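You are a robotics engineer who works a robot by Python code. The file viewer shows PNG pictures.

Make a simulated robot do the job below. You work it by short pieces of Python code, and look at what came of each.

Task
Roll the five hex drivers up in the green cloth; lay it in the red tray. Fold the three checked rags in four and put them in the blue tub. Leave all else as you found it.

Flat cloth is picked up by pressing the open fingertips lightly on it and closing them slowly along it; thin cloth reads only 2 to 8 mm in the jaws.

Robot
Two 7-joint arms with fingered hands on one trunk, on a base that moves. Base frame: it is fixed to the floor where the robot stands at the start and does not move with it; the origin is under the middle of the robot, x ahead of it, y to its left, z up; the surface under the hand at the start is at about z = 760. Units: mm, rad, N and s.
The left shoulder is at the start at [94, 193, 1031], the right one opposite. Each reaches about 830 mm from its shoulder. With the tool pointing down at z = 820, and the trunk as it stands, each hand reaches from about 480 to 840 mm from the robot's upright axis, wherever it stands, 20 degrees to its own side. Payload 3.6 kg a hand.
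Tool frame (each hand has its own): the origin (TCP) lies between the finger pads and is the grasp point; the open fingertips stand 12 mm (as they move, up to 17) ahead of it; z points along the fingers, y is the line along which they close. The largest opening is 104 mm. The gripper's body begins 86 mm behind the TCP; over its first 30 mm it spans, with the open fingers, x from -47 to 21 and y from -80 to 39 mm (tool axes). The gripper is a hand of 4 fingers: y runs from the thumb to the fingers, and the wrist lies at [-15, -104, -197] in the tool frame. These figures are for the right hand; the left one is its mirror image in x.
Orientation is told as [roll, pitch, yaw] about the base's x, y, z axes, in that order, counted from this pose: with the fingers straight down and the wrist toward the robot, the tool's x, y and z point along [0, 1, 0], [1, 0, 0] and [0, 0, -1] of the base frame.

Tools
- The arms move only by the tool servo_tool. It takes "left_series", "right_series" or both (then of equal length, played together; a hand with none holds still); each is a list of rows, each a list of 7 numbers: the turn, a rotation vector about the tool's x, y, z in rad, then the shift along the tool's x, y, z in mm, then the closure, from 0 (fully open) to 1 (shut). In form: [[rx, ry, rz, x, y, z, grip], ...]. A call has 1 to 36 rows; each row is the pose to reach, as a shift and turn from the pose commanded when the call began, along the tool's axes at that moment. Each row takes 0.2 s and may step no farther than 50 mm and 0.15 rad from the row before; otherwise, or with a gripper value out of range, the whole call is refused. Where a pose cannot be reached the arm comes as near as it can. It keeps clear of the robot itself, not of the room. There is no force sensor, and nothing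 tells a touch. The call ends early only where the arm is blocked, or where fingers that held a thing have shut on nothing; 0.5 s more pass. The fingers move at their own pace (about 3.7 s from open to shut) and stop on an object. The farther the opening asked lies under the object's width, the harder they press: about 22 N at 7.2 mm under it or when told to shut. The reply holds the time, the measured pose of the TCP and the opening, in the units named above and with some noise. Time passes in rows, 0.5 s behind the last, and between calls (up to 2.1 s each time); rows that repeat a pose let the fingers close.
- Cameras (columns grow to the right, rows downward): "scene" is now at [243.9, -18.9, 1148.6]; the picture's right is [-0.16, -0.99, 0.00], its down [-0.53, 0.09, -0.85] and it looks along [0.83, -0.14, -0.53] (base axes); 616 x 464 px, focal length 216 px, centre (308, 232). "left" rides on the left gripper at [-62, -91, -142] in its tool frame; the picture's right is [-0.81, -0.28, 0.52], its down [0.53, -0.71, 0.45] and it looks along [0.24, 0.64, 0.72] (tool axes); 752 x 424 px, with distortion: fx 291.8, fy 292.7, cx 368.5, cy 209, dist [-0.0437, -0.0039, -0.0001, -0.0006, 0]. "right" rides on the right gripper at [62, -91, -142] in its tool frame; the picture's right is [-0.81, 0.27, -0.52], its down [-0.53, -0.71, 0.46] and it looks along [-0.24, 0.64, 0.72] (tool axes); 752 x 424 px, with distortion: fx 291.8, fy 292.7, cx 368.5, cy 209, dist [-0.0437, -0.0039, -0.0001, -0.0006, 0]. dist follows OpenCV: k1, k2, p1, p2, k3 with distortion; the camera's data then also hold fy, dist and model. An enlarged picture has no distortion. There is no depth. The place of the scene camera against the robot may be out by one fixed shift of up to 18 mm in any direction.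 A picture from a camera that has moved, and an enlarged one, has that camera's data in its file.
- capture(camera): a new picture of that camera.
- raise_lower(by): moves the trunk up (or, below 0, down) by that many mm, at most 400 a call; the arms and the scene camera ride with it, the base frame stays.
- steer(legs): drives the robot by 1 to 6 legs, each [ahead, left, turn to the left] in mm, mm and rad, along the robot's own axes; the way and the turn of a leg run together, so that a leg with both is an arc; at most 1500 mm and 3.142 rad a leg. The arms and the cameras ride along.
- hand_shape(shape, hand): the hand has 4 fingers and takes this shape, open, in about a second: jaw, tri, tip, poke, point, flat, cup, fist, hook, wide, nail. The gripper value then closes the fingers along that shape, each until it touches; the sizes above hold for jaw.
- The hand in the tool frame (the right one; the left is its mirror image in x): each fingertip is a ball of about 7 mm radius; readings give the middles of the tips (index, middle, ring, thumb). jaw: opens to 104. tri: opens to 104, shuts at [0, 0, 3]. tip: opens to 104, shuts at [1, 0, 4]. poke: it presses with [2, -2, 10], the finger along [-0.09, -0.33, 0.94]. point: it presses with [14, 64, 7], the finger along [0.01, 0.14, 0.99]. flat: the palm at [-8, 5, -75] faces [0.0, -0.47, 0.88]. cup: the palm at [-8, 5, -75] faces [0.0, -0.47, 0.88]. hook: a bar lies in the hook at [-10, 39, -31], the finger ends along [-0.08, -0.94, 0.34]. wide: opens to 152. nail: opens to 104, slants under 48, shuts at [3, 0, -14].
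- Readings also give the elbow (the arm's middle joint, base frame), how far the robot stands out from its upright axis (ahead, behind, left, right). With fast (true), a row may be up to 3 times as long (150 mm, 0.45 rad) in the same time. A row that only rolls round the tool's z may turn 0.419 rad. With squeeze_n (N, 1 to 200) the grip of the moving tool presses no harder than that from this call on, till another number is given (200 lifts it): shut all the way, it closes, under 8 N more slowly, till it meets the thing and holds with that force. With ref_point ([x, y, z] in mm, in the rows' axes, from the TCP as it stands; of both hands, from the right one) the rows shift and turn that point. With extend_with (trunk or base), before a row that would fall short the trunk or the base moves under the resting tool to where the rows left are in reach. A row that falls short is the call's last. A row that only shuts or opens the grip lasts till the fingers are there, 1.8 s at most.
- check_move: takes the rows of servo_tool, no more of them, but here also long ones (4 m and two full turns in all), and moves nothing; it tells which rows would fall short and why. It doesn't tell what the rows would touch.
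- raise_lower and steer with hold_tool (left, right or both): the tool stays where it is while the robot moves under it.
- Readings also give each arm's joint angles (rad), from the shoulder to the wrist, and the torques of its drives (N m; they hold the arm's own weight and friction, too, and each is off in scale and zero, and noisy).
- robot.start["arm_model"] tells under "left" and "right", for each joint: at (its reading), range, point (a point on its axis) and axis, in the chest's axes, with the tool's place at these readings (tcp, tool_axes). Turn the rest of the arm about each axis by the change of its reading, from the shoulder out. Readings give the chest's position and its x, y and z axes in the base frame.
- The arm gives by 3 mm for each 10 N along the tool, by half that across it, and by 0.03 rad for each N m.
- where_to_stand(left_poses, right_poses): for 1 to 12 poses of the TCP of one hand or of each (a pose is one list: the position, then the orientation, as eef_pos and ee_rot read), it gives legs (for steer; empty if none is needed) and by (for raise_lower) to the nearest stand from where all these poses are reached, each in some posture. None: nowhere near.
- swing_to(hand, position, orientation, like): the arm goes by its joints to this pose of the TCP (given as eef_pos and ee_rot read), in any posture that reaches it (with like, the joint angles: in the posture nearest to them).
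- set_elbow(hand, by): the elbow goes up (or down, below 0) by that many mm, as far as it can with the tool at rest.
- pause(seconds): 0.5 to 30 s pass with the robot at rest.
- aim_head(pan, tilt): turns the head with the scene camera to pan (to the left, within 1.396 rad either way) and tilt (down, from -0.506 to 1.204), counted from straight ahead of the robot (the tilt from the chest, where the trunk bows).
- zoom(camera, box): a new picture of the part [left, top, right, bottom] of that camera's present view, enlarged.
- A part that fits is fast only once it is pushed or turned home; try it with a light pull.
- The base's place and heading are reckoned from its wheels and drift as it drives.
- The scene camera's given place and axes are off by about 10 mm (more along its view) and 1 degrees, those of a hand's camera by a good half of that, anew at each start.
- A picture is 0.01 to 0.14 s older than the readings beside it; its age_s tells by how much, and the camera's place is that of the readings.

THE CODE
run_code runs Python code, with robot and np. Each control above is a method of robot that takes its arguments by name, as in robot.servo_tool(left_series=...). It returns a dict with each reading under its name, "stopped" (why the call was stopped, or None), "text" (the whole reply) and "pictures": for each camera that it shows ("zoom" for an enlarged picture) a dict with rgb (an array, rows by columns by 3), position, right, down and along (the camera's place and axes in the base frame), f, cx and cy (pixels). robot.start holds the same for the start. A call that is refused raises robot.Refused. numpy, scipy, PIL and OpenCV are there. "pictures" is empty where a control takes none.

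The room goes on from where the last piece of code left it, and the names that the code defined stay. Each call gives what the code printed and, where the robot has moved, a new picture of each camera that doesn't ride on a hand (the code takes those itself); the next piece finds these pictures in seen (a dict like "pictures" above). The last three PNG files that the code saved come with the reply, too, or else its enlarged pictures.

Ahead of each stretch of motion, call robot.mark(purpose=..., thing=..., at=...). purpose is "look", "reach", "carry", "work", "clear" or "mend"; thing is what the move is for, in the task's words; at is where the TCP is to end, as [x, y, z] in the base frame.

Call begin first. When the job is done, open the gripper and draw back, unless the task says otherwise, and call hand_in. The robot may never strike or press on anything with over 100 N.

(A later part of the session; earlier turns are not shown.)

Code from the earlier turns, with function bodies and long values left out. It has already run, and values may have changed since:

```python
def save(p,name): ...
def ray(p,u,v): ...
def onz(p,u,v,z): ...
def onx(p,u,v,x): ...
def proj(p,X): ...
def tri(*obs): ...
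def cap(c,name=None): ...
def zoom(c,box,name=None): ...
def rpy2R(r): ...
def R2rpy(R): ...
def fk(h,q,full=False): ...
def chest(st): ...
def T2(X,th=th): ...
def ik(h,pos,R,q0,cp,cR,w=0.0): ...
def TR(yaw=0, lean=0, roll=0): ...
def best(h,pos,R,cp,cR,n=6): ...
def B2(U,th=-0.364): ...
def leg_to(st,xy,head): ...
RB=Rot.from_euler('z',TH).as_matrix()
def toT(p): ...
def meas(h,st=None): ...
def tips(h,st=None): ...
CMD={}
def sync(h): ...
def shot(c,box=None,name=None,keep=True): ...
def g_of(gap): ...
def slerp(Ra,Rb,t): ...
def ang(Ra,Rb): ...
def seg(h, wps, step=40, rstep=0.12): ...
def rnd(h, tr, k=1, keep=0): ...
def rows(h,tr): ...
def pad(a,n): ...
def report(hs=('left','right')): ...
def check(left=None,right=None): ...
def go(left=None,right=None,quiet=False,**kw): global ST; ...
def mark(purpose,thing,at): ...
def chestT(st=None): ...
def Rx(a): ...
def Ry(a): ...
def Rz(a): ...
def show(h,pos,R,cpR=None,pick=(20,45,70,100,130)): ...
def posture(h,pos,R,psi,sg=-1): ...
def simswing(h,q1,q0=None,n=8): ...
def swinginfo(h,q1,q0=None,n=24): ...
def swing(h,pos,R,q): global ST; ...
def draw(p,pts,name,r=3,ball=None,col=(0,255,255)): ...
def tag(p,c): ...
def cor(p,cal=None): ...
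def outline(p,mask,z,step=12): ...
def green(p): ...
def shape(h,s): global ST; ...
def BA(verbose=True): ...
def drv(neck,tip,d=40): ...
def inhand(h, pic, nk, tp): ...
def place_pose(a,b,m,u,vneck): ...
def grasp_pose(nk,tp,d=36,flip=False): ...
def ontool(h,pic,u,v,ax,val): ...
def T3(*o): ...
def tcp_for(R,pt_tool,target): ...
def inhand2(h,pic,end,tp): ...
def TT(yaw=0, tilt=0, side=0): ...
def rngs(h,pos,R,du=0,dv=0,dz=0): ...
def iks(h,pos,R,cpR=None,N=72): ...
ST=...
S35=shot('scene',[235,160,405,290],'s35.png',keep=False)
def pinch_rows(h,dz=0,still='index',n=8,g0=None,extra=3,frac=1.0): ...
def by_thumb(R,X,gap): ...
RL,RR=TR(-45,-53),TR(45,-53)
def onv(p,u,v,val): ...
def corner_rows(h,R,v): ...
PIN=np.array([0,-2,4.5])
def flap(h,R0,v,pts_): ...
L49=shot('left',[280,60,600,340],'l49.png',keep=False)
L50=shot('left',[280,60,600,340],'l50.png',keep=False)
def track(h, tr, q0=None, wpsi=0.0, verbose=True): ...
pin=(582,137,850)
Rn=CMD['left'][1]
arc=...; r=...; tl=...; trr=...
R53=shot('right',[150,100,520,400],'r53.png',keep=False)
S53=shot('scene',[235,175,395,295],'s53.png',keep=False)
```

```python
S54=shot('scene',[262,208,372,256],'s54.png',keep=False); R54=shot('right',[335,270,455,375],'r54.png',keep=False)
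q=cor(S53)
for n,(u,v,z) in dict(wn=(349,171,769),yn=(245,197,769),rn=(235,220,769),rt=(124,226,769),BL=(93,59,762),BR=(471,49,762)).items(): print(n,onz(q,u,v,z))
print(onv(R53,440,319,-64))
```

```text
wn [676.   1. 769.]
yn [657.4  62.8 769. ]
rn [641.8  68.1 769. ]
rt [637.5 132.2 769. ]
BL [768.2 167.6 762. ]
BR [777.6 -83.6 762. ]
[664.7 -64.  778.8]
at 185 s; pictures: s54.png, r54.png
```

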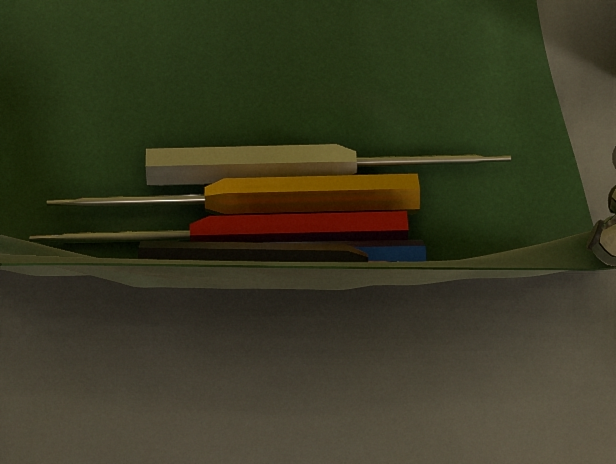

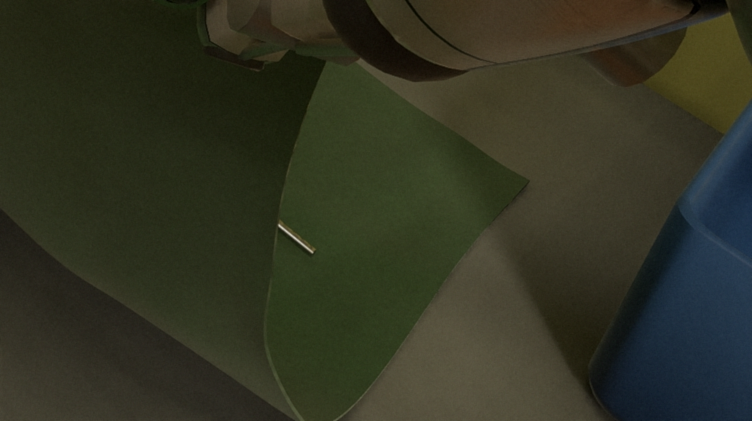

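```python
c0=np.array([618,769]); arc=[]
for a,t in [(-12,29),(-4,33),(4,37),(12,41),(20,45),(27,48),(33,50),(38,52)]:
    arc.append((c0[0]+116.5*np.sin(np.radians(a)),c0[1]+116.5*np.cos(np.radians(a)),t,1))
print(np.round(arc))
tl,trr=flap('left',RL,137,arc),flap('right',RR,-71,arc)
r=check(left=tl,right=trr)
if 'every row' in r['text']: go(left=tl,right=trr)
L55=shot('left',[280,100,600,424],'l55.png',keep=False); R55=shot('right',[150,100,520,424],'r55.png',keep=False); S55=shot('scene',[235,150,395,270],'s55.png',keep=False)
```

```text
[[594. 883.  29.   1.]
 [610. 885.  33.   1.]
 [626. 885.  37.   1.]
 [642. 883.  41.   1.]
 [658. 878.  45.   1.]
 [671. 873.  48.   1.]
 [681. 867.  50.   1.]
 [690. 861.  52.   1.]]
8 rows: every row is in reach
left fingertips at the last pose, as now bent (base frame): [[689.0, -124.0, 867.0], [702.0, -116.0, 856.0], [731.0, -69.0, 904.0], [693.0, -113.0, 861.0]]
right fingertips at the last pose, as now bent (base frame): [[618.0, -304.0, 868.0], [628.0, -317.0, 856.0], [615.0, -373.0, 904.0], [618.0, -313.0, 861.0]]
left [692.  138.9 864.4] err [-0.1  0.2 -0.4] rot 0.005 gap 0.0 q [2.29, 1.05, -2.31, 1.95, 2.71, -0.1, -0.6] elb [ 457.1  477.  1157. ]
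right [692.5 -72.4 865.6] err [0.4 0.3 0.8] rot 0.005 gap 0.0 q [2.3, 1.0, -2.33, 1.96, 2.84, -0.05, -0.69] elb [ 470.  -419.1 1162. ]
at 187 s; pictures: scene, l55.png, r55.png, s55.png
```

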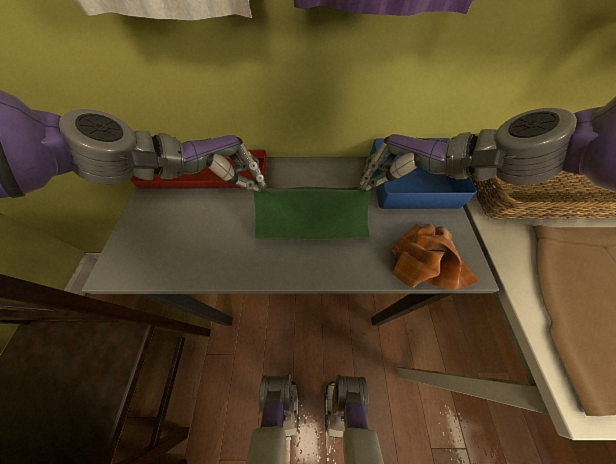

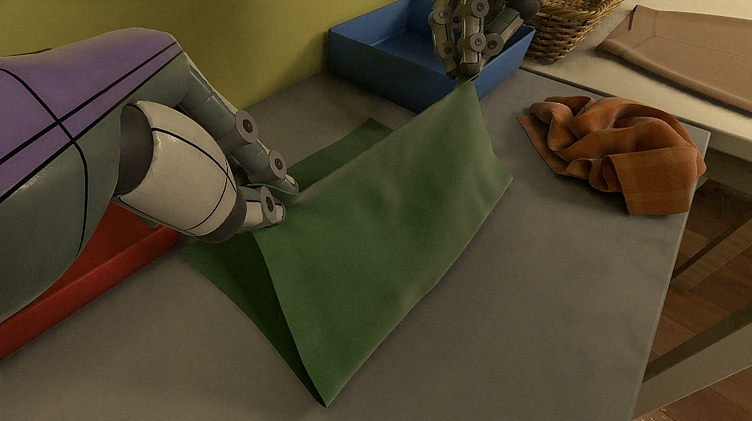

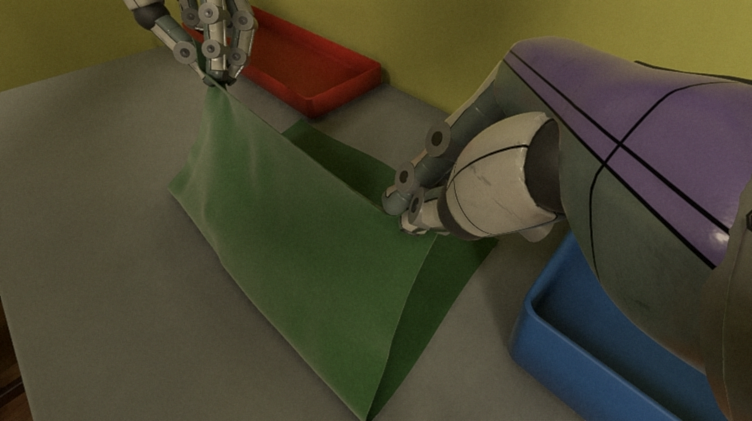

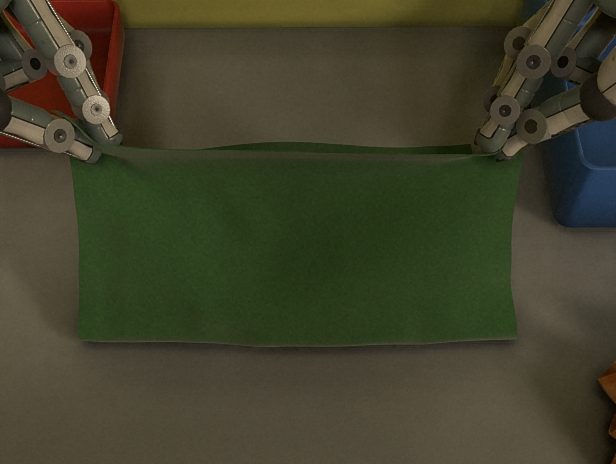

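```python
print(onz(cor(S55),300,346,766))
arc=[(672,868,48,1),(650,874,43,1),(628,875,37,1),(606,872,31,1),(586,866,25,1),(568,857,19,1),(553,845,13,1)]
tl,trr=flap('left',RL,137,arc),flap('right',RR,-71,arc)
r=check(left=tl,right=trr)
if 'every row' in r['text']: go(left=tl,right=trr)
L56=shot('left',[280,60,600,340],'l56.png',keep=False); R56=shot('right',[150,60,470,340],'r56.png',keep=False); S56=shot('scene',[250,180,380,278],'s56.png',keep=False)
```

```text
[624.   30.4 766. ]
7 rows: every row is in reach
left fingertips at the last pose, as now bent (base frame): [[558.0, -74.0, 849.0], [576.0, -68.0, 847.0], [574.0, -9.0, 890.0], [566.0, -65.0, 844.0]]
right fingertips at the last pose, as now bent (base frame): [[487.0, -254.0, 849.0], [501.0, -269.0, 848.0], [458.0, -313.0, 890.0], [491.0, -265.0, 845.0]]
left [552.4 138.3 849.6] err [ 0.1 -0.3  0. ] rot 0.004 gap 0.0 q [1.62, 1.4, -2.16, 2.38, 1.58, 0.63, -0.61] elb [ 343.3  520.3 1094. ]
right [553.1 -72.9 849.7] err [ 0.8 -0.2  0.1] rot 0.002 gap 0.0 q [1.6, 1.35, -2.15, 2.4, 1.68, 0.66, -0.72] elb [ 357.8 -467.2 1085. ]
at 189 s; pictures: scene, l56.png, r56.png, s56.png
```

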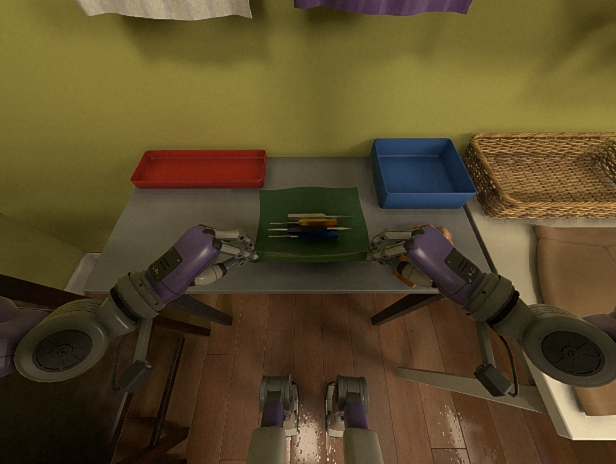

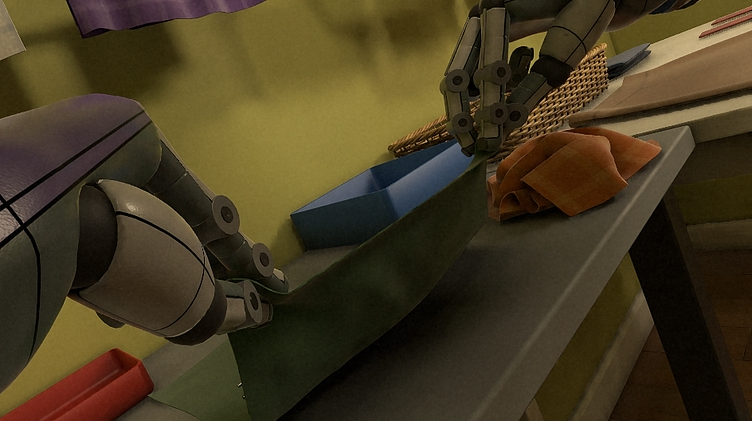

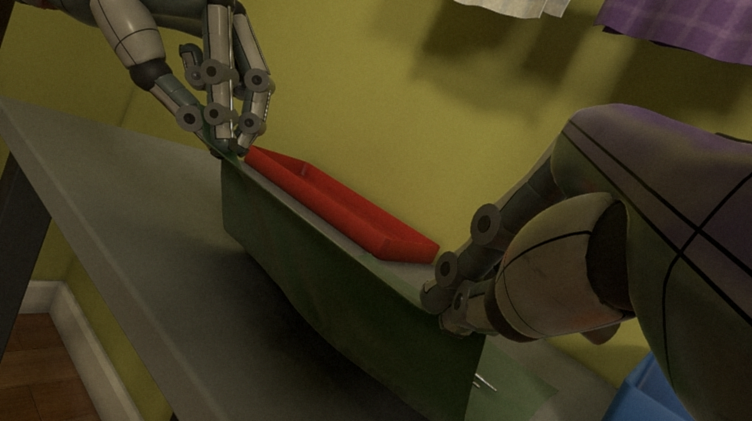

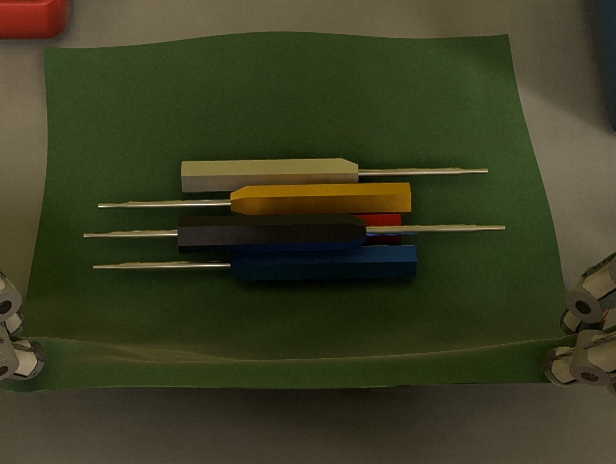

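```python
q=cor(S56)
for n,(u,v,z) in dict(wn=(358,173,769),wt=(488,171,769),yn=(230,203,769),bn=(231,265,769),kn=(366,230,783),rt=(84,236,769),BL=(45,47,762),BR=(509,35,762),Bm=(280,31,762),b1=(120,46,762),b2=(440,38,762),l=(46,100,762),r=(520,90,762)).items(): print(n,onz(q,u,v,z))
print('tub',T3((S35,541,119),(L50,422,63)),T3((S35,521,171),(L50,441,98)))
arc=[(538,830,10,1),(524,812,7,1),(513,794,4,1),(505,779,2,1),(501,768,0,1)]
tl,trr=flap('left',RL,137,arc),flap('right',RR,-71,arc)
mark('carry','green cloth',(501,137,768))
r=check(left=tl,right=trr)
if 'every row' in r['text']:
    go(left=tl,right=trr)
    mark('clear','green cloth',(470,160,790))
    def rel(h,s):
        p,R=CMD[h]; return seg(h,[(None,None,10,1),(p+[-3,0,-1],None,20,1),(p+[-16,s*6,-1],None,28,1),(p+[-36,s*18,4],None,34,1)])
    tl,trr=rel('left',1),rel('right',-1); r=check(left=tl,right=trr)
    if 'every row' in r['text']: go(left=tl,right=trr)
S57=shot('scene',[225,175,405,335],'s57.png',keep=False)
```

```text
wn [683.2   1.  769. ]
wt [684.7 -62.8 769. ]
yn [665.6  63.3 769. ]
bn [631.5  61.7 769. ]
kn [642.6  -0.6 783. ]
rt [646.8 132.1 769. ]
BL [768.7 166.9 762. ]
BR [777.8 -83.9 762. ]
Bm [780.3  40.1 762. ]
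b1 [769.5 126.4 762. ]
b2 [775.6 -46.5 762. ]
l [732.9 162.  762. ]
r [740.3 -85.8 762. ]
tub (array([ 725.9, -137.1,  793.1]), [5.3, 5.3]) (array([ 691.1, -121.3,  782.9]), [5.9, 5.9])
5 rows: every row is in reach
left fingertips at the last pose, as now bent (base frame): [[508.0, -53.0, 770.0], [526.0, -49.0, 772.0], [516.0, 13.0, 809.0], [517.0, -46.0, 767.0]]
right fingertips at the last pose, as now bent (base frame): [[438.0, -235.0, 770.0], [451.0, -250.0, 773.0], [401.0, -291.0, 809.0], [443.0, -246.0, 768.0]]
left [499.9 138.1 772. ] err [ 0.6 -0.6 -0.3] rot 0.004 gap 0.0 q [1.2, 1.18, -2.13, 2.08, 1.23, 1.06, -0.67] elb [ 358.8  496.3 1023. ]
right [500.2 -72.9 772.2] err [ 0.9 -0.2 -0.1] rot 0.003 gap 0.0 q [1.19, 1.14, -2.12, 2.1, 1.28, 1.06, -0.74] elb [ 366.2 -441.6 1014. ]
4 rows: every row is in reach
left fingertips at the last pose, as now bent (base frame): [[481.0, -24.0, 774.0], [499.0, -20.0, 776.0], [489.0, 42.0, 813.0], [491.0, -16.0, 771.0]]
right fingertips at the last pose, as now bent (base frame): [[398.0, -239.0, 774.0], [411.0, -254.0, 777.0], [361.0, -295.0, 813.0], [402.0, -250.0, 772.0]]
left [463.1 156.3 776.6] err [-0.2 -0.4  0.3] rot 0.003 gap 33.7 q [1.14, 1.25, -2.16, 2.1, 1.14, 1.12, -0.67] elb [ 339.1  505.9 1035. ]
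right [463.6 -91.1 777.3] err [ 0.3 -0.4  1. ] rot 0.002 gap 34.8 q [1.13, 1.21, -2.16, 2.12, 1.19, 1.12, -0.74] elb [ 345.4 -451.6 1025. ]
at 193 s; pictures: scene, s57.png
```

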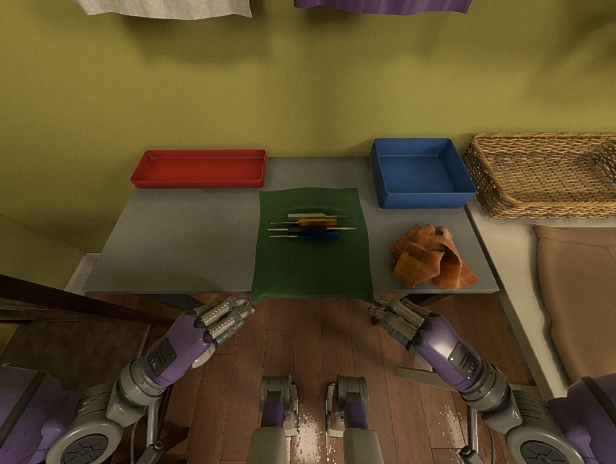

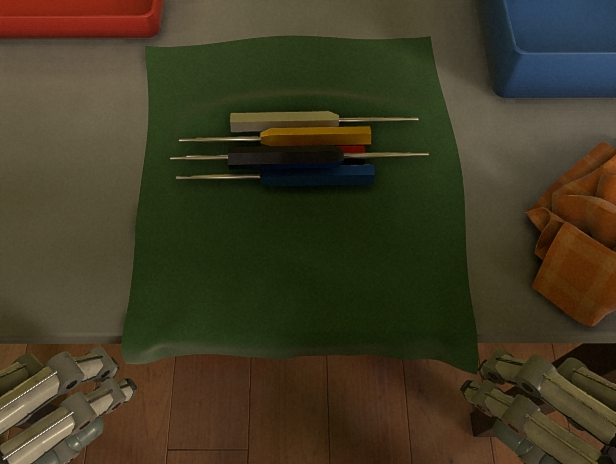

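```python
q=cor(S57)
for n,(u,v,z) in dict(BL=(146,46,762),BR=(431,37,762),l=(147,110,762),r=(445,105,762),tubFL=(497,96,760.4),wn=(339,120,769),b1=(170,47,762),b2=(405,39,762)).items(): print(n,onz(q,u,v,z))
print('tub top',T3((S57,514,52),(L49,379,111),(L56,395,225)))
FM=lambda gap:(0,gap/2+7,4)
RL2,RR2=TR(-42,1.5),TR(42,1.5)
PL=tcp_for(RL2,FM(60),(754,144,830)); PR=tcp_for(RR2,FM(60),(762,-62,830)); print(PL,PR)
qL=posture('left',PL,RL2,45); qR=posture('right',PR,RR2,45); print(qL,qR); simswing('left',qL,n=6); simswing('right',qR,n=6)
```

```text
BL [765.2 167.1 762. ]
BR [776.2 -83.6 762. ]
l [697.2 157.9 762. ]
r [703.2 -87.6 762. ]
tubFL [ 713.7 -132.4  760.4]
wn [683.3   0.7 769. ]
b1 [764.1 145.8 762. ]
b2 [773.8 -60.5 762. ]
tub top (array([ 725.1, -141.4,  795.5]), [6.1, 19.8, 20.8])
[726.6 168.7 835. ] [734.6 -86.7 835. ]
[ 1.   0.6 -0.5  1.9  0.9 -1.4 -0.1] [ 1.1  0.6 -0.6  1.9  0.9 -1.4 -0. ]
0.0 tcp [463. 156. 777.] wrist [318. 323. 811.] elb [ 339.  506. 1035.]
0.17 tcp [503.  93. 757.] wrist [400. 284. 812.] elb [ 362.  490. 1011.]
0.33 tcp [554.  56. 749.] wrist [477. 247. 834.] elb [382. 472. 990.]
0.5 tcp [615.  46. 755.] wrist [543. 220. 875.] elb [400. 452. 972.]
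0.67 tcp [674.  65. 775.] wrist [598. 209. 928.] elb [415. 432. 957.]
0.83 tcp [716. 109. 805.] wrist [638. 218. 984.] elb [426. 411. 942.]
1.0 tcp [727. 169. 835.] wrist [ 663.  246. 1035.] elb [434. 389. 930.]
0.0 tcp [464. -91. 777.] wrist [ 318. -257.  812.] elb [ 346. -452. 1025.]
0.17 tcp [498. -24. 761.] wrist [ 399. -218.  811.] elb [ 369. -435. 1002.]
0.33 tcp [544.  15. 752.] wrist [ 475. -181.  833.] elb [ 391. -415.  982.]
0.5 tcp [604.  27. 755.] wrist [ 542. -153.  873.] elb [ 411. -393.  966.]
0.67 tcp [667.  11. 774.] wrist [ 598. -138.  925.] elb [ 428. -371.  953.]
0.83 tcp [716. -30. 803.] wrist [ 641. -142.  982.] elb [ 442. -348.  941.]
1.0 tcp [735. -87. 835.] wrist [ 671. -164. 1035.] elb [ 453. -325.  931.]
at 193 s; pictures: none, as the robot has not moved
```

```python
mark('reach','green cloth',PL)
tl=rnd('left',seg('left',[((470,165,815),None,45,1),((560,190,880),TR(-45,-40),62,4)])); trr=rnd('right',seg('right',[((470,-100,815),None,45,1),((560,-115,880),TR(45,-40),62,4)]))
r=check(left=tl,right=trr)
if 'every row' in r['text']: go(left=tl,right=trr)
simswing('left',qL,n=6); simswing('right',qR,n=6)
```

```text
5 rows: every row is in reach
left fingertips at the last pose, as now bent (base frame): [[591.0, -44.0, 892.0], [608.0, -37.0, 892.0], [597.0, 26.0, 918.0], [584.0, -6.0, 862.0]]
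right fingertips at the last pose, as now bent (base frame): [[498.0, -290.0, 893.0], [505.0, -307.0, 893.0], [456.0, -346.0, 918.0], [467.0, -314.0, 862.0]]
left [559.8 190.1 880.1] err [-0.2  0.1  0.1] rot 0.003 gap 59.2 q [1.47, 1.65, -1.84, 2.44, 1.41, 0.4, -0.48] elb [ 279.5  530.3 1135. ]
right [ 561.  -115.1  880.4] err [ 1.  -0.1  0.4] rot 0.003 gap 58.8 q [1.48, 1.58, -1.85, 2.48, 1.69, 0.41, -0.77] elb [ 299.8 -480.8 1121. ]
0.0 tcp [560. 190. 880.] wrist [424. 347. 964.] elb [ 280.  530. 1135.]
0.17 tcp [578. 158. 854.] wrist [480. 325. 965.] elb [ 325.  525. 1106.]
0.33 tcp [610. 138. 837.] wrist [530. 296. 974.] elb [ 364.  511. 1072.]
0.5 tcp [650. 127. 833.] wrist [574. 267. 990.] elb [ 394.  489. 1036.]
0.67 tcp [691. 129. 837.] wrist [ 610.  246. 1010.] elb [417. 461. 999.]
0.83 tcp [720. 144. 841.] wrist [ 640.  238. 1027.] elb [430. 427. 963.]
1.0 tcp [727. 169. 835.] wrist [ 663.  246. 1035.] elb [434. 389. 930.]
0.0 tcp [ 561. -116.  880.] wrist [ 426. -273.  964.] elb [ 300. -480. 1121.]
0.17 tcp [569. -73. 862.] wrist [ 480. -251.  963.] elb [ 343. -472. 1092.]
0.33 tcp [592. -49. 845.] wrist [ 530. -223.  971.] elb [ 381. -454. 1060.]
0.5 tcp [630. -38. 837.] wrist [ 574. -194.  987.] elb [ 411. -430. 1027.]
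0.67 tcp [676. -41. 837.] wrist [ 612. -172. 1006.] elb [ 433. -399.  993.]
0.83 tcp [716. -58. 840.] wrist [ 644. -162. 1025.] elb [ 447. -364.  961.]
1.0 tcp [735. -87. 835.] wrist [ 671. -164. 1035.] elb [ 453. -325.  931.]
at 195 s; pictures: scene
```

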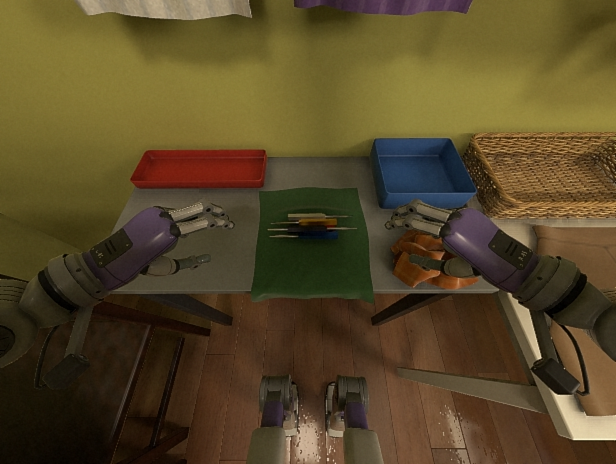

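```python
def chairdist(X):
    # the chair's back: u 465..502, v>512, z<995
    return np.linalg.norm([max(465-X[0],0,X[0]-502),max(512-X[1],0),max(X[2]-995,0)])
def armdist(q,h='left'):
    cp,cR=chestT(); p,R,P,_=fk(h,q,True); E=cp+cR@P[3]; W=cp+cR@P[5]; S=cp+cR@P[1]
    return min(min(chairdist(E+(W-E)*s),chairdist(E+(S-E)*s)) for s in np.linspace(0,1,8))
def swingdist(q1,h='left'):
    q0=np.array(ST[h+'_joint angles']); return round(min(armdist(q0+(q1-q0)*t) for t in np.linspace(0,1,16)))
for psi in (0,10,20,30,45,90,110):
    q_=posture('left',PL,RL2,psi); print(psi,q_,swingdist(q_),swinginfo('left',q_))
qL=posture('left',PL,RL2,10); qR=posture('right',PR,RR2,30); print(swinginfo('right',qR))
```

```text
0 [ 0.9  0.   0.1  1.9  0.4 -1.8 -0.6] 67 (850, 137, 835, array([ 452.,  530., 1135.]))
10 [ 0.9  0.2 -0.   1.9  0.6 -1.7 -0.5] 69 (0, 110, 835, array([ 444.,  530., 1135.]))
20 [ 0.9  0.3 -0.2  1.9  0.7 -1.7 -0.3] 70 (0, 89, 835, array([ 437.,  530., 1135.]))
30 [ 1.   0.4 -0.3  1.9  0.8 -1.6 -0.2] 70 (0, 73, 835, array([ 433.,  530., 1135.]))
45 [ 1.   0.6 -0.5  1.9  0.9 -1.4 -0.1] 70 (0, 56, 833, array([ 434.,  530., 1135.]))
90 [ 1.8  1.  -1.5  1.9  1.2 -0.8  0.3] 92 (0, 43, 816, array([ 473.,  530., 1135.]))
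110 [ 2.2  0.9 -2.1  1.9  1.2 -0.5  0.4] 97 (0, 53, 815, array([ 495.,  530., 1158.]))
(0, 87, 835, array([ 447., -279., 1121.]))
at 195 s; pictures: none, as the robot has not moved
```

```python
best_=[]
for pos in [(600,185,850),(620,180,845),(640,175,840)]:
  for ln in (-25,-10,0):
    for psi in (10,30):
        try: q_=posture('left',pos,TR(-42,ln),psi)
        except ValueError: continue
        print(pos,ln,psi,np.round(q_,1).tolist(),swingdist(q_),swinginfo('left',q_)[1:3])
```

```text
(600, 185, 850) -25 10 [0.3, 0.1, 0.4, 2.4, 1.0, -1.5, -0.7] 93 (206, 850)
(600, 185, 850) -25 30 [0.2, 0.4, 0.3, 2.4, 1.1, -1.2, -0.6] 103 (172, 850)
(600, 185, 850) -10 10 [0.5, 0.1, 0.2, 2.4, 0.8, -1.7, -0.5] 86 (181, 850)
(600, 185, 850) -10 30 [0.4, 0.5, 0.1, 2.4, 0.9, -1.5, -0.3] 99 (146, 850)
(600, 185, 850) 0 10 [0.6, 0.2, 0.1, 2.4, 0.7, -1.9, -0.4] 82 (161, 850)
(600, 185, 850) 0 30 [0.6, 0.5, -0.0, 2.4, 0.8, -1.7, -0.2] 93 (126, 850)
(620, 180, 845) -25 10 [0.3, 0.1, 0.3, 2.4, 1.0, -1.4, -0.7] 91 (200, 845)
(620, 180, 845) -25 30 [0.3, 0.4, 0.2, 2.4, 1.0, -1.1, -0.5] 101 (163, 845)
(620, 180, 845) -10 10 [0.5, 0.2, 0.2, 2.4, 0.8, -1.7, -0.5] 85 (174, 845)
(620, 180, 845) -10 30 [0.5, 0.5, 0.0, 2.4, 0.9, -1.4, -0.3] 97 (137, 845)
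(620, 180, 845) 0 10 [0.6, 0.2, 0.1, 2.3, 0.6, -1.9, -0.4] 80 (153, 845)
(620, 180, 845) 0 30 [0.6, 0.5, -0.1, 2.3, 0.8, -1.7, -0.2] 89 (118, 845)
(640, 175, 840) -25 10 [0.4, 0.1, 0.3, 2.3, 1.0, -1.4, -0.7] 89 (191, 840)
(640, 175, 840) -25 30 [0.3, 0.4, 0.1, 2.3, 1.0, -1.1, -0.5] 98 (153, 840)
(640, 175, 840) -10 10 [0.6, 0.2, 0.1, 2.3, 0.7, -1.7, -0.5] 83 (166, 840)
(640, 175, 840) -10 30 [0.5, 0.5, -0.0, 2.3, 0.8, -1.4, -0.3] 94 (128, 840)
(640, 175, 840) 0 10 [0.7, 0.2, 0.0, 2.3, 0.6, -1.8, -0.4] 79 (145, 840)
(640, 175, 840) 0 30 [0.7, 0.5, -0.1, 2.3, 0.8, -1.6, -0.2] 86 (110, 840)
at 195 s; pictures: none, as the robot has not moved
```

```python
mark('reach','green cloth',PL)
ST=robot.steer(legs=[[0,-55,0]]); sync('left');sync('right'); print(ST['stopped'],RB.T@np.r_[ST['robot x, y, heading'][:2],0],ST['robot x, y, heading']); report()
qL=posture('left',PL,RL2,40); qR=posture('right',PR,RR2,45); print(swingdist(qL),swinginfo('left',qL),swinginfo('right',qR))
if swingdist(qL)>100 and swinginfo('left',qL)[2]>822 and swinginfo('right',qR)[2]>822:
    swing('left',PL,RL2,qL); swing('right',PR,RR2,qR)
S58=shot('scene',[200,160,400,310],'s58.png',keep=False)
```

```text
None [208.5 -30.7   0. ] [183.9, -102.9, -0.359]
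left [559.7 134.9 879.9] err [0. 0. 0.] rot 0.0 gap 59.2 q [1.47, 1.65, -1.84, 2.44, 1.41, 0.4, -0.49] elb [ 279.9  475.8 1135. ]
right [ 560.8 -170.4  879.9] err [0. 0. 0.] rot 0.0 gap 58.8 q [1.48, 1.58, -1.85, 2.48, 1.68, 0.41, -0.77] elb [ 300.2 -535.2 1121. ]
112 (0, 72, 835, array([ 417.,  475., 1135.])) (0, 68, 827, array([ 476., -353., 1121.]))
None
left [726.5 169.2 834.6] err [-0.1  0.5 -0.4] rot 0.006 gap 59.6 q [0.95, 0.63, -0.27, 1.86, 0.96, -1.45, -0.26] elb [413.8 340.7 921. ]
None
right [734.5 -87.1 835. ] err [-0.1 -0.4  0. ] rot 0.005 gap 59.2 q [1.19, 0.48, -0.7, 1.85, 0.78, -1.39, 0.11] elb [ 476.3 -351.4  932. ]
at 202 s; pictures: scene, s58.png
```

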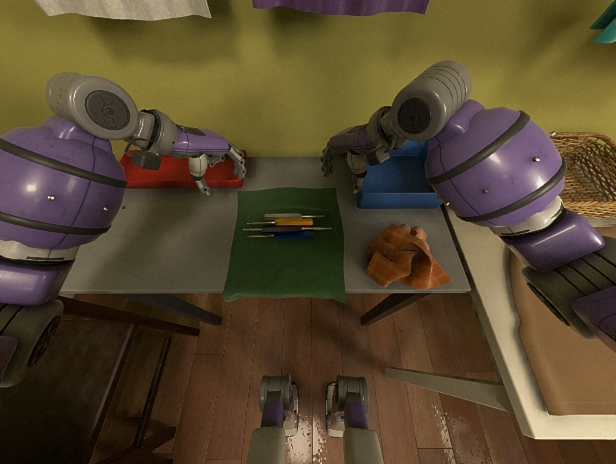

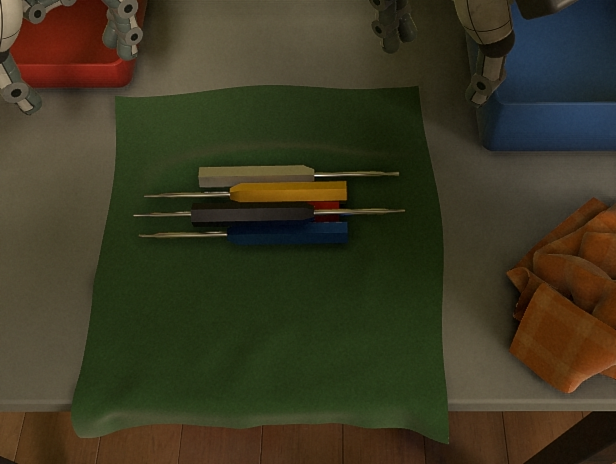

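```python
q=cor(S58); BLc=onz(q,115,96,762); BRc=onz(q,419,86,762); print(BLc,BRc,onz(q,490,149,760.4),onz(q,313,173,769))
RL2,RR2=TR(-42,1.0),TR(42,1.0)
fl=BLc+[-13,-21,5]; fr=BRc+[-14,20,5]
A=tcp_for(RL2,FM(60),fl); B_=tcp_for(RR2,FM(60),fr); print(A,B_)
mark('work','green cloth',A+[-27,0,0])
tl=seg('left',[(A+[0,0,18],RL2,60,2),(A+[0,0,5],None,None,1),(A,None,None,1),(A,None,None,1),(A+[-27,-1,0],None,None,5)])
trr=seg('right',[(B_+[0,0,18],RR2,60,2),(B_+[0,0,5],None,None,1),(B_,None,None,1),(B_,None,None,1),(B_+[-27,0,0],None,None,5)])
r=check(left=tl,right=trr)
if 'every row' in r['text']: go(left=tl,right=trr)
print(tips('left'),tips('right'))
L59=shot('left',[280,60,600,380],'l59.png',keep=False); R59=shot('right',[150,60,470,380],'r59.png',keep=False); S59=shot('scene',[205,160,385,270],'s59.png',keep=False)
```

```text
[765.5 167.8 762. ] [776.8 -84.3 762. ] [ 713.8 -136.8  760.4] [684.8   1.5 769. ]
[725.  171.5 771.6] [735.4 -89.  771.6]
10 rows: every row is in reach
left fingertips at the last pose, as now bent (base frame): [[722.0, -127.0, 767.0], [737.0, -119.0, 767.0], [733.0, -72.0, 827.0], [696.0, -55.0, 769.0]]
right fingertips at the last pose, as now bent (base frame): [[662.0, -313.0, 767.0], [669.0, -330.0, 767.0], [634.0, -361.0, 827.0], [595.0, -350.0, 769.0]]
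left [697.9 170.2 772.7] err [-0.1 -0.3  1.1] rot 0.007 gap 59.2 q [0.75, 0.65, -0.26, 1.89, 0.91, -1.28, -0.31] elb [367.5 344.4 903. ]
right [708.7 -89.1 773. ] err [ 0.3 -0.1  1.4] rot 0.007 gap 59.6 q [1.02, 0.52, -0.73, 1.88, 0.68, -1.24, 0.09] elb [ 436.2 -361.4  908. ]
[[719.3 139.6 767.3]
 [731.1 151.7 767.8]
 [709.7 192.2 828.4]
 [669.6 195.8 770. ]] [[ 730.2  -57.5  768.7]
 [ 741.6  -69.8  768.7]
 [ 720.5 -111.4  827.5]
 [ 680.3 -114.6  770.1]]
at 204 s; pictures: scene, l59.png, r59.png, s59.png
```

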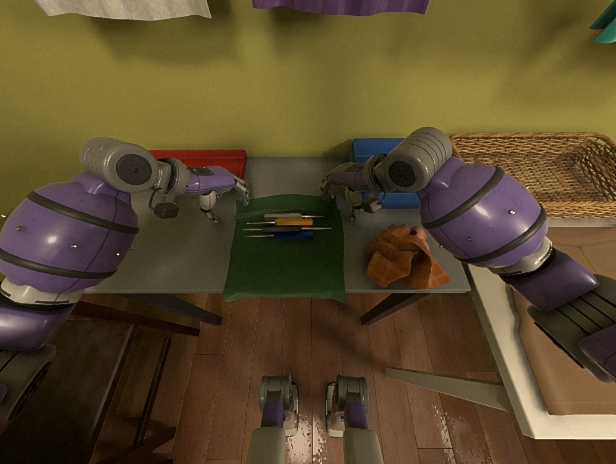

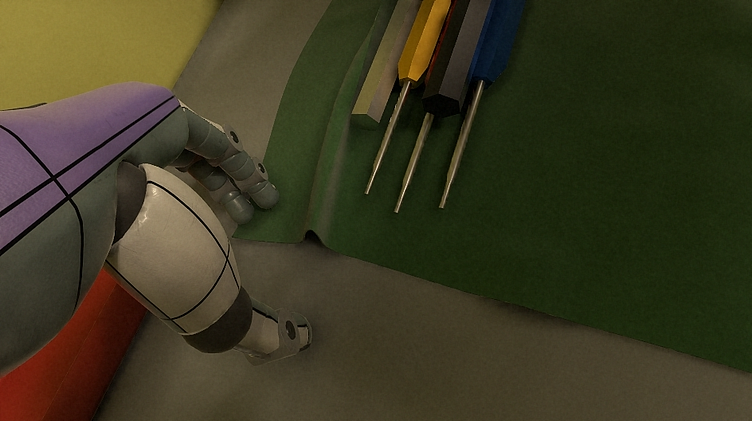

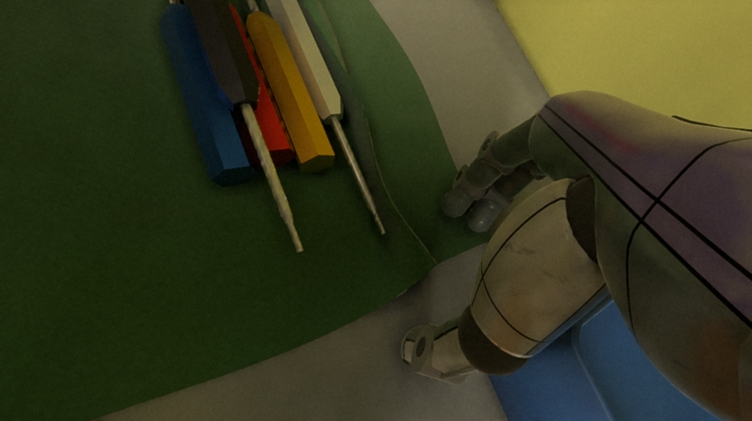

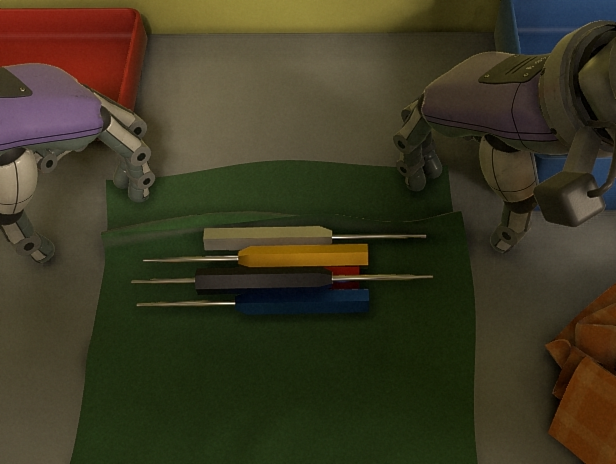

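```python
pl,pr=CMD['left'][0],CMD['right'][0]
go(left=seg('left',[(pl+[14,0,0],None,None,3)]),right=seg('right',[(pr+[14,0,0],None,None,3)]))
L60=shot('left',[360,200,480,360],'l60.png',keep=False); R60=shot('right',[290,200,410,360],'r60.png',keep=False); S60=shot('scene',[205,160,385,270],'s60.png',keep=False)
```

```text
left [711.3 170.5 772.9] err [-0.7 -0.   1.3] rot 0.005 gap 58.8 q [0.8, 0.63, -0.28, 1.84, 0.91, -1.29, -0.33] elb [380.  339.5 904. ]
right [721.7 -89.3 772.9] err [-0.7 -0.3  1.3] rot 0.004 gap 58.5 q [1.05, 0.5, -0.73, 1.82, 0.7, -1.23, 0.07] elb [ 444.9 -355.9  910. ]
at 205 s; pictures: scene, l60.png, r60.png, s60.png
```

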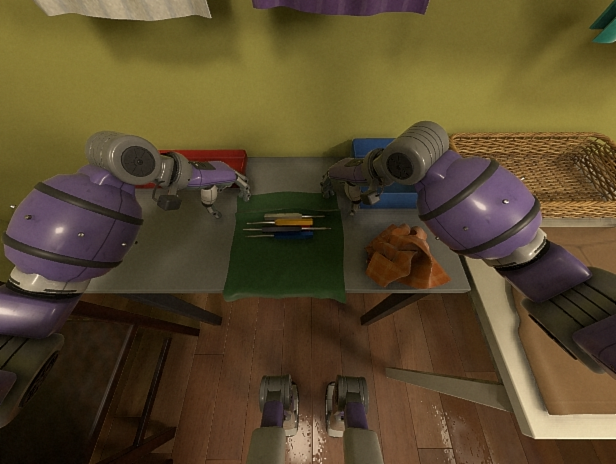

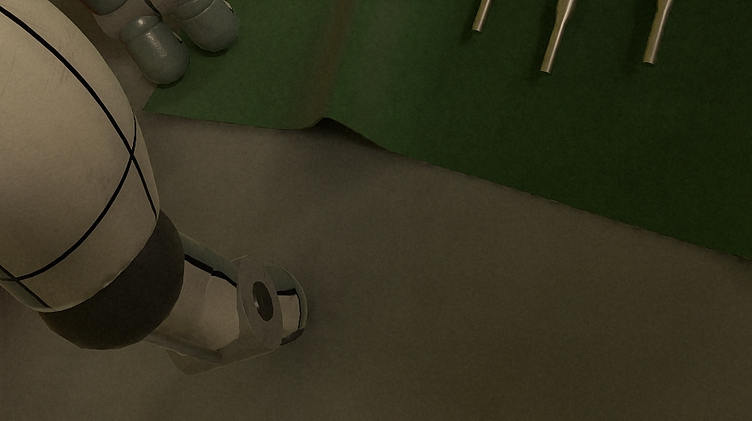

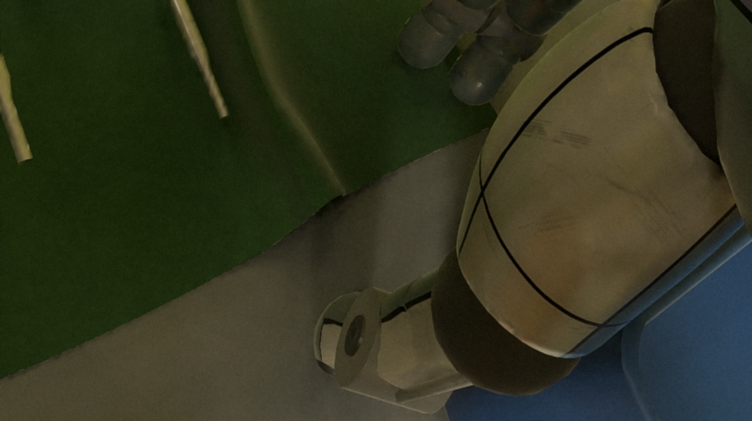

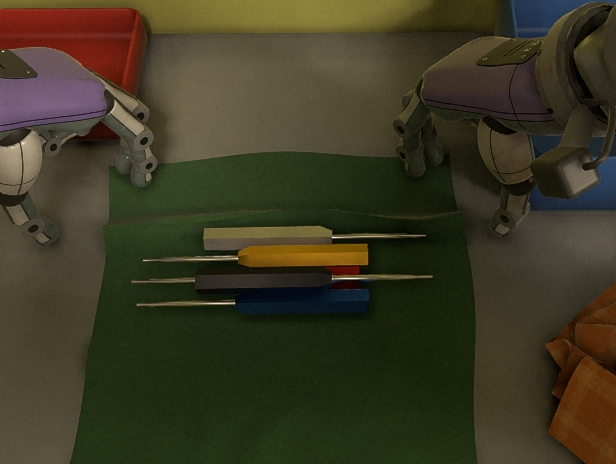

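```python
print(T3((L60,325,118),(S60,104,226)),T3((R60,344,194),(S60,463,212)))
print(onz(cor(L60),300,128,762),onz(cor(L60),385,149,762),onz(cor(L60),143,110,762),onz(cor(R60),275,245,762),onz(cor(R60),375,182,762),onz(cor(R60),490,127,762))
print(tips('left'),tips('right'))
```

```text
(array([685.9, 154.7, 775.9]), [0.5, 0.5]) (array([698.2, -88.2, 777.7]), [0.4, 0.4])
[699.2 156.2 762. ] [676.4 154.6 762. ] [749.6 165.5 762. ] [687.9 -91.  762. ] [716.2 -86.6 762. ] [755.8 -84.2 762. ]
[[732.6 139.9 767.4]
 [744.1 151.1 768.1]
 [723.3 192.4 828.6]
 [683.  196.1 770.3]] [[ 743.2  -57.7  768.5]
 [ 755.   -72.1  768.3]
 [ 733.8 -111.5  827.3]
 [ 693.3 -114.9  770.1]]
at 205 s; pictures: none, as the robot has not moved
```

```python
def ft_pose(F,T,z=771.6,lean=0):
    # pose whose finger middle is at F and thumb at T (both u,v)
    F=np.array(F,float);T=np.array(T,float); d=F-T; L=np.linalg.norm(d); yaw=np.degrees(np.arctan2(d[1],d[0]))
    return (np.r_[(F+T)/2,z],TR(yaw,lean),max(L-14.5,0),1)
FLm=np.array([738.4,145.5]);FRm=np.array([749,-65])
tl=seg('left',[ft_pose(FLm,T,771.5,l) for T,l in [((684,188),0.5),((685,180),0),((686,173),-0.3),((686.5,166),-0.3),((686.5,160),-0.3),((686.5,154),-0.3),((687,148),-0.3),((688,143),-0.3)]])
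trr=seg('right',[ft_pose(FRm,T,771.5,l) for T,l in [((695,-111),0.5),((697,-106),0),((698.5,-101),-0.3),((699.5,-96),-0.3),((699.5,-91),-0.3),((699.5,-86),-0.3),((700,-80),-0.3),((701,-75),-0.3)]])
mark('reach','green cloth',tl[-1][0])
r=check(left=tl,right=trr)
if 'every row' in r['text']: go(left=tl,right=trr)
print(tips('left'),tips('right'))
L61=shot('left',[340,190,460,330],'l61.png',keep=False); R61=shot('right',[290,190,410,330],'r61.png',keep=False); S61=shot('scene',[205,160,385,270],'s61.png',keep=False)
```

```text
8 rows: every row is in reach
left fingertips at the last pose, as now bent (base frame): [[750.0, -139.0, 768.0], [756.0, -123.0, 768.0], [719.0, -93.0, 826.0], [682.0, -107.0, 768.0]]
right fingertips at the last pose, as now bent (base frame): [[691.0, -321.0, 768.0], [687.0, -338.0, 768.0], [641.0, -347.0, 826.0], [615.0, -318.0, 768.0]]
left [712.9 144.4 771.4] err [-0.3  0.1 -0.1] rot 0.004 gap 32.9 q [0.7, 0.36, -0.3, 2.02, 0.14, -1.47, 0.46] elb [362.  263.1 857. ]
right [724.6 -70.1 772.4] err [-0.4 -0.1  0.9] rot 0.004 gap 31.4 q [0.96, 0.32, -0.72, 1.88, 0.19, -1.44, 0.59] elb [ 431.8 -302.1  879. ]
[[733.9 136.4 768.1]
 [735.2 154.9 768.6]
 [703.9 169.3 829. ]
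 [694.3 142.9 769.3]] [[745.7 -56.8 768.2]
 [750.3 -74.  769.5]
 [723.  -95.6 826.7]
 [700.8 -75.4 768.9]]
at 208 s; pictures: scene, l61.png, r61.png, s61.png
```

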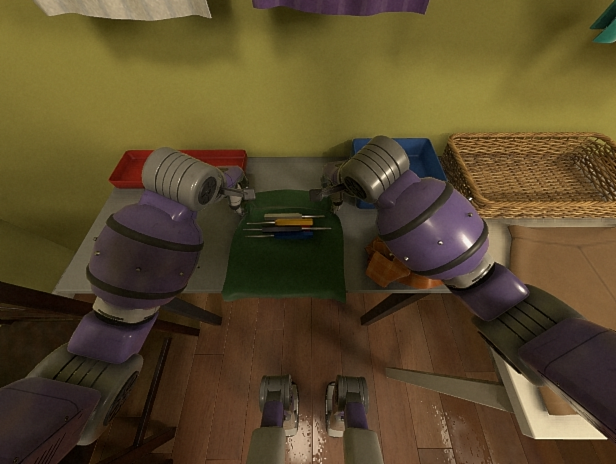

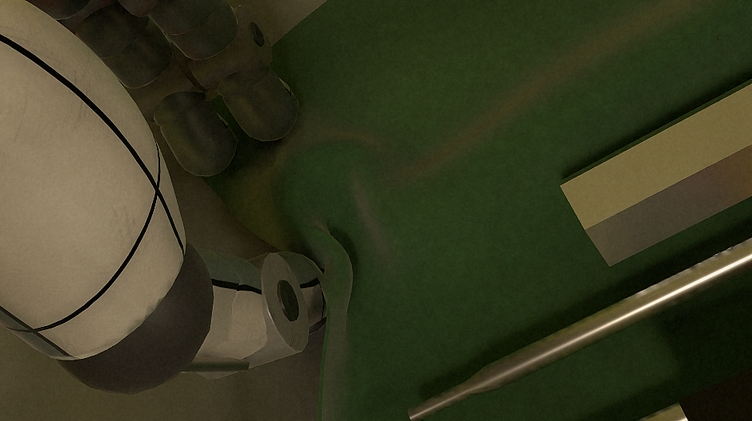

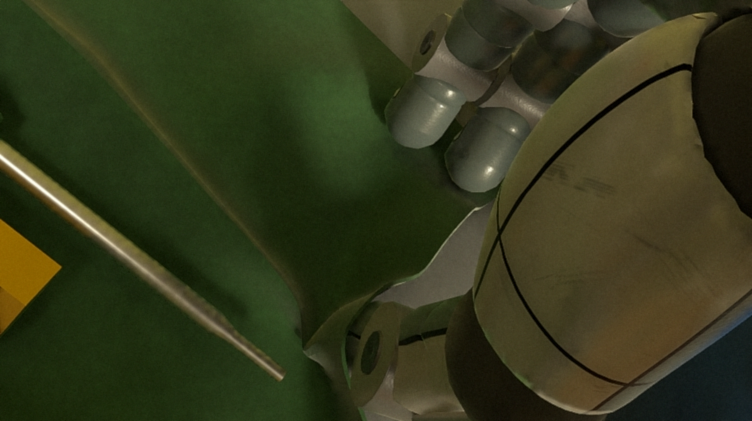

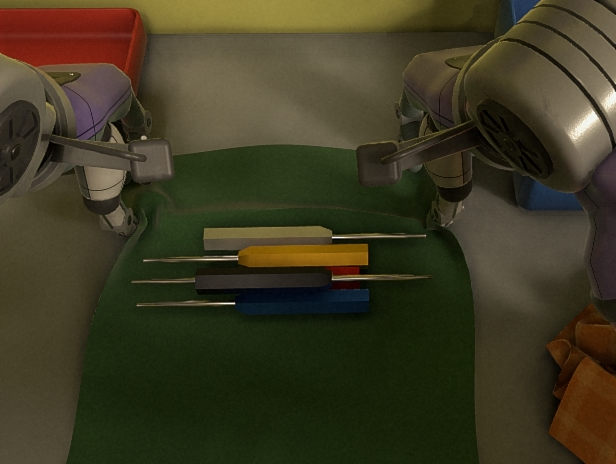

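```python
FLm=np.array([736,144.5]);FRm=np.array([748.5,-65])
tl=seg('left',[ft_pose(FLm,T,771.5,-0.3) for T in [(693,140),(698,138.5),(703,138.5),(708,139.5),(713,140.5),(717,141.5),(721.5,142.5)]]+[(None,None,0,3)])
trr=seg('right',[ft_pose(FRm,T,771.5,-0.3) for T in [(704,-70),(709,-66),(714,-64),(719,-63),(724,-63),(729,-63.5),(734,-64)]]+[(None,None,0,3)])
print([np.round(np.degrees(R2rpy(t[1])[2])) for t in tl],[np.round(np.degrees(R2rpy(t[1])[2])) for t in trr])
r=check(left=tl,right=trr)
if 'every row' in r['text']: go(left=tl,right=trr)
print(ST['left_fingertips'],ST['right_fingertips'])
L62=shot('left',[340,190,460,330],'l62.png',keep=False); R62=shot('right',[290,190,410,330],'r62.png',keep=False); S62=shot('scene',[205,160,385,270],'s62.png',keep=False)
```

```text
[np.float64(6.0), np.float64(9.0), np.float64(10.0), np.float64(10.0), np.float64(10.0), np.float64(9.0), np.float64(8.0), np.float64(8.0), np.float64(8.0), np.float64(8.0)] [np.float64(6.0), np.float64(1.0), np.float64(-2.0), np.float64(-4.0), np.float64(-5.0), np.float64(-4.0), np.float64(-4.0), np.float64(-4.0), np.float64(-4.0), np.float64(-4.0)]
10 rows: every row is in reach
left fingertips at the last pose, as now bent (base frame): [[751.0, -139.0, 769.0], [756.0, -122.0, 768.0], [732.0, -100.0, 831.0], [711.0, -120.0, 768.0]]
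right fingertips at the last pose, as now bent (base frame): [[696.0, -327.0, 768.0], [688.0, -342.0, 768.0], [653.0, -344.0, 826.0], [647.0, -314.0, 768.0]]
left [728.4 143.5 772.3] err [-0.3  0.   0.8] rot 0.003 gap 0.0 q [0.75, 0.31, -0.3, 1.97, 0.07, -1.5, 0.51] elb [376.3 248.2 857. ]
right [741.3 -65.  772. ] err [ 0.1 -0.5  0.5] rot 0.002 gap 3.7 q [1.0, 0.22, -0.75, 1.79, 0.02, -1.55, 0.83] elb [ 444.8 -271.4  879. ]
[[-11.0, 7.7, 4.9], [10.1, -0.5, -0.6], [25.3, -3.9, -66.5], [-1.0, 1.7, -1.2]] [[8.8, 8.8, 2.7], [-8.8, 0.6, 0.0], [-24.9, -5.6, -66.8], [2.2, 2.7, -1.7]]
at 213 s; pictures: scene, l62.png, r62.png, s62.png
```

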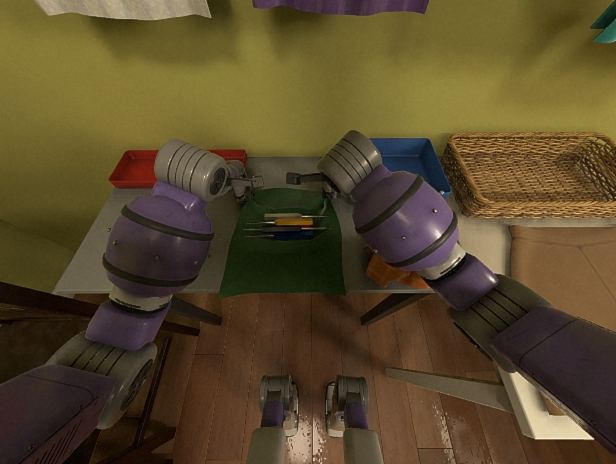

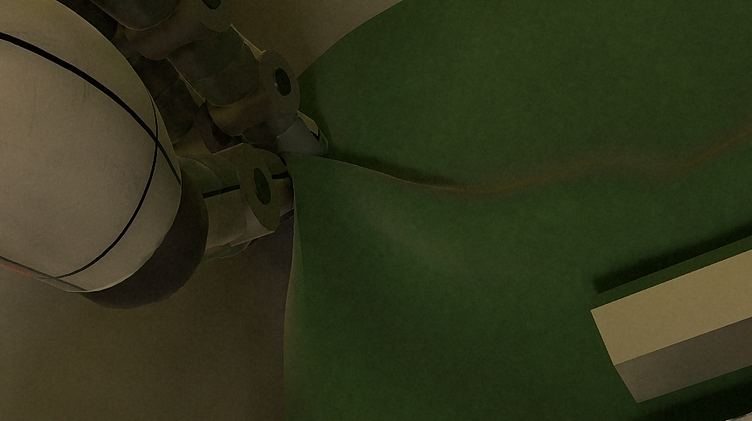

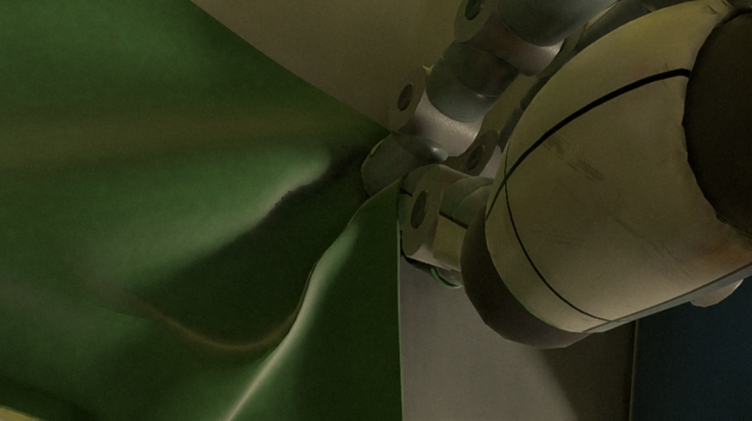

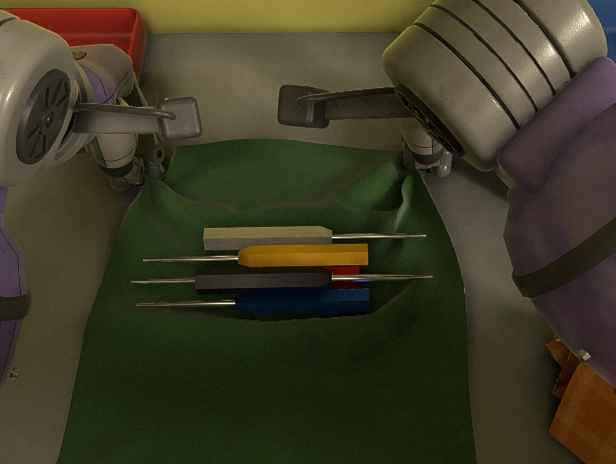

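```python
pl,pr=CMD['left'][0],CMD['right'][0]
mark('work','green cloth',(700,144,815))
tl=seg('left',[(pl+[-2,0,8],None,None,1),(pl+[-8,0,22],TR(2,-4),None,1),(pl+[-18,0,36],TR(-4,-8),None,1)])
trr=seg('right',[(pr+[-2,0,8],None,None,1),(pr+[-10,0,22],TR(1,-4),None,1),(pr+[-23,0,36],TR(6,-8),None,1)])
r=check(left=tl,right=trr)
if 'every row' in r['text']: go(left=tl,right=trr)
L63=shot('left',[300,60,620,380],'l63.png',keep=False); R63=shot('right',[130,60,450,380],'r63.png',keep=False); S63=shot('scene',[205,150,385,310],'s63.png',keep=False)
```

```text
3 rows: every row is in reach
left fingertips at the last pose, as now bent (base frame): [[715.0, -134.0, 804.0], [718.0, -110.0, 807.0], [714.0, -91.0, 872.0], [717.0, -122.0, 809.0]]
right fingertips at the last pose, as now bent (base frame): [[657.0, -309.0, 805.0], [643.0, -326.0, 808.0], [628.0, -336.0, 872.0], [656.0, -318.0, 813.0]]
left [711.4 143.3 806.8] err [ 0.7 -0.2 -0.7] rot 0.004 gap 0.0 q [0.65, 0.42, -0.26, 2.15, 0.21, -1.38, 0.38] elb [347.  283.1 861. ]
right [718.3 -64.5 807.8] err [0.1 0.  0.3] rot 0.003 gap 0.7 q [0.95, 0.33, -0.77, 2.03, 0.02, -1.49, 0.75] elb [ 426.6 -305.1  876. ]
at 214 s; pictures: scene, l63.png, r63.png, s63.png
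```

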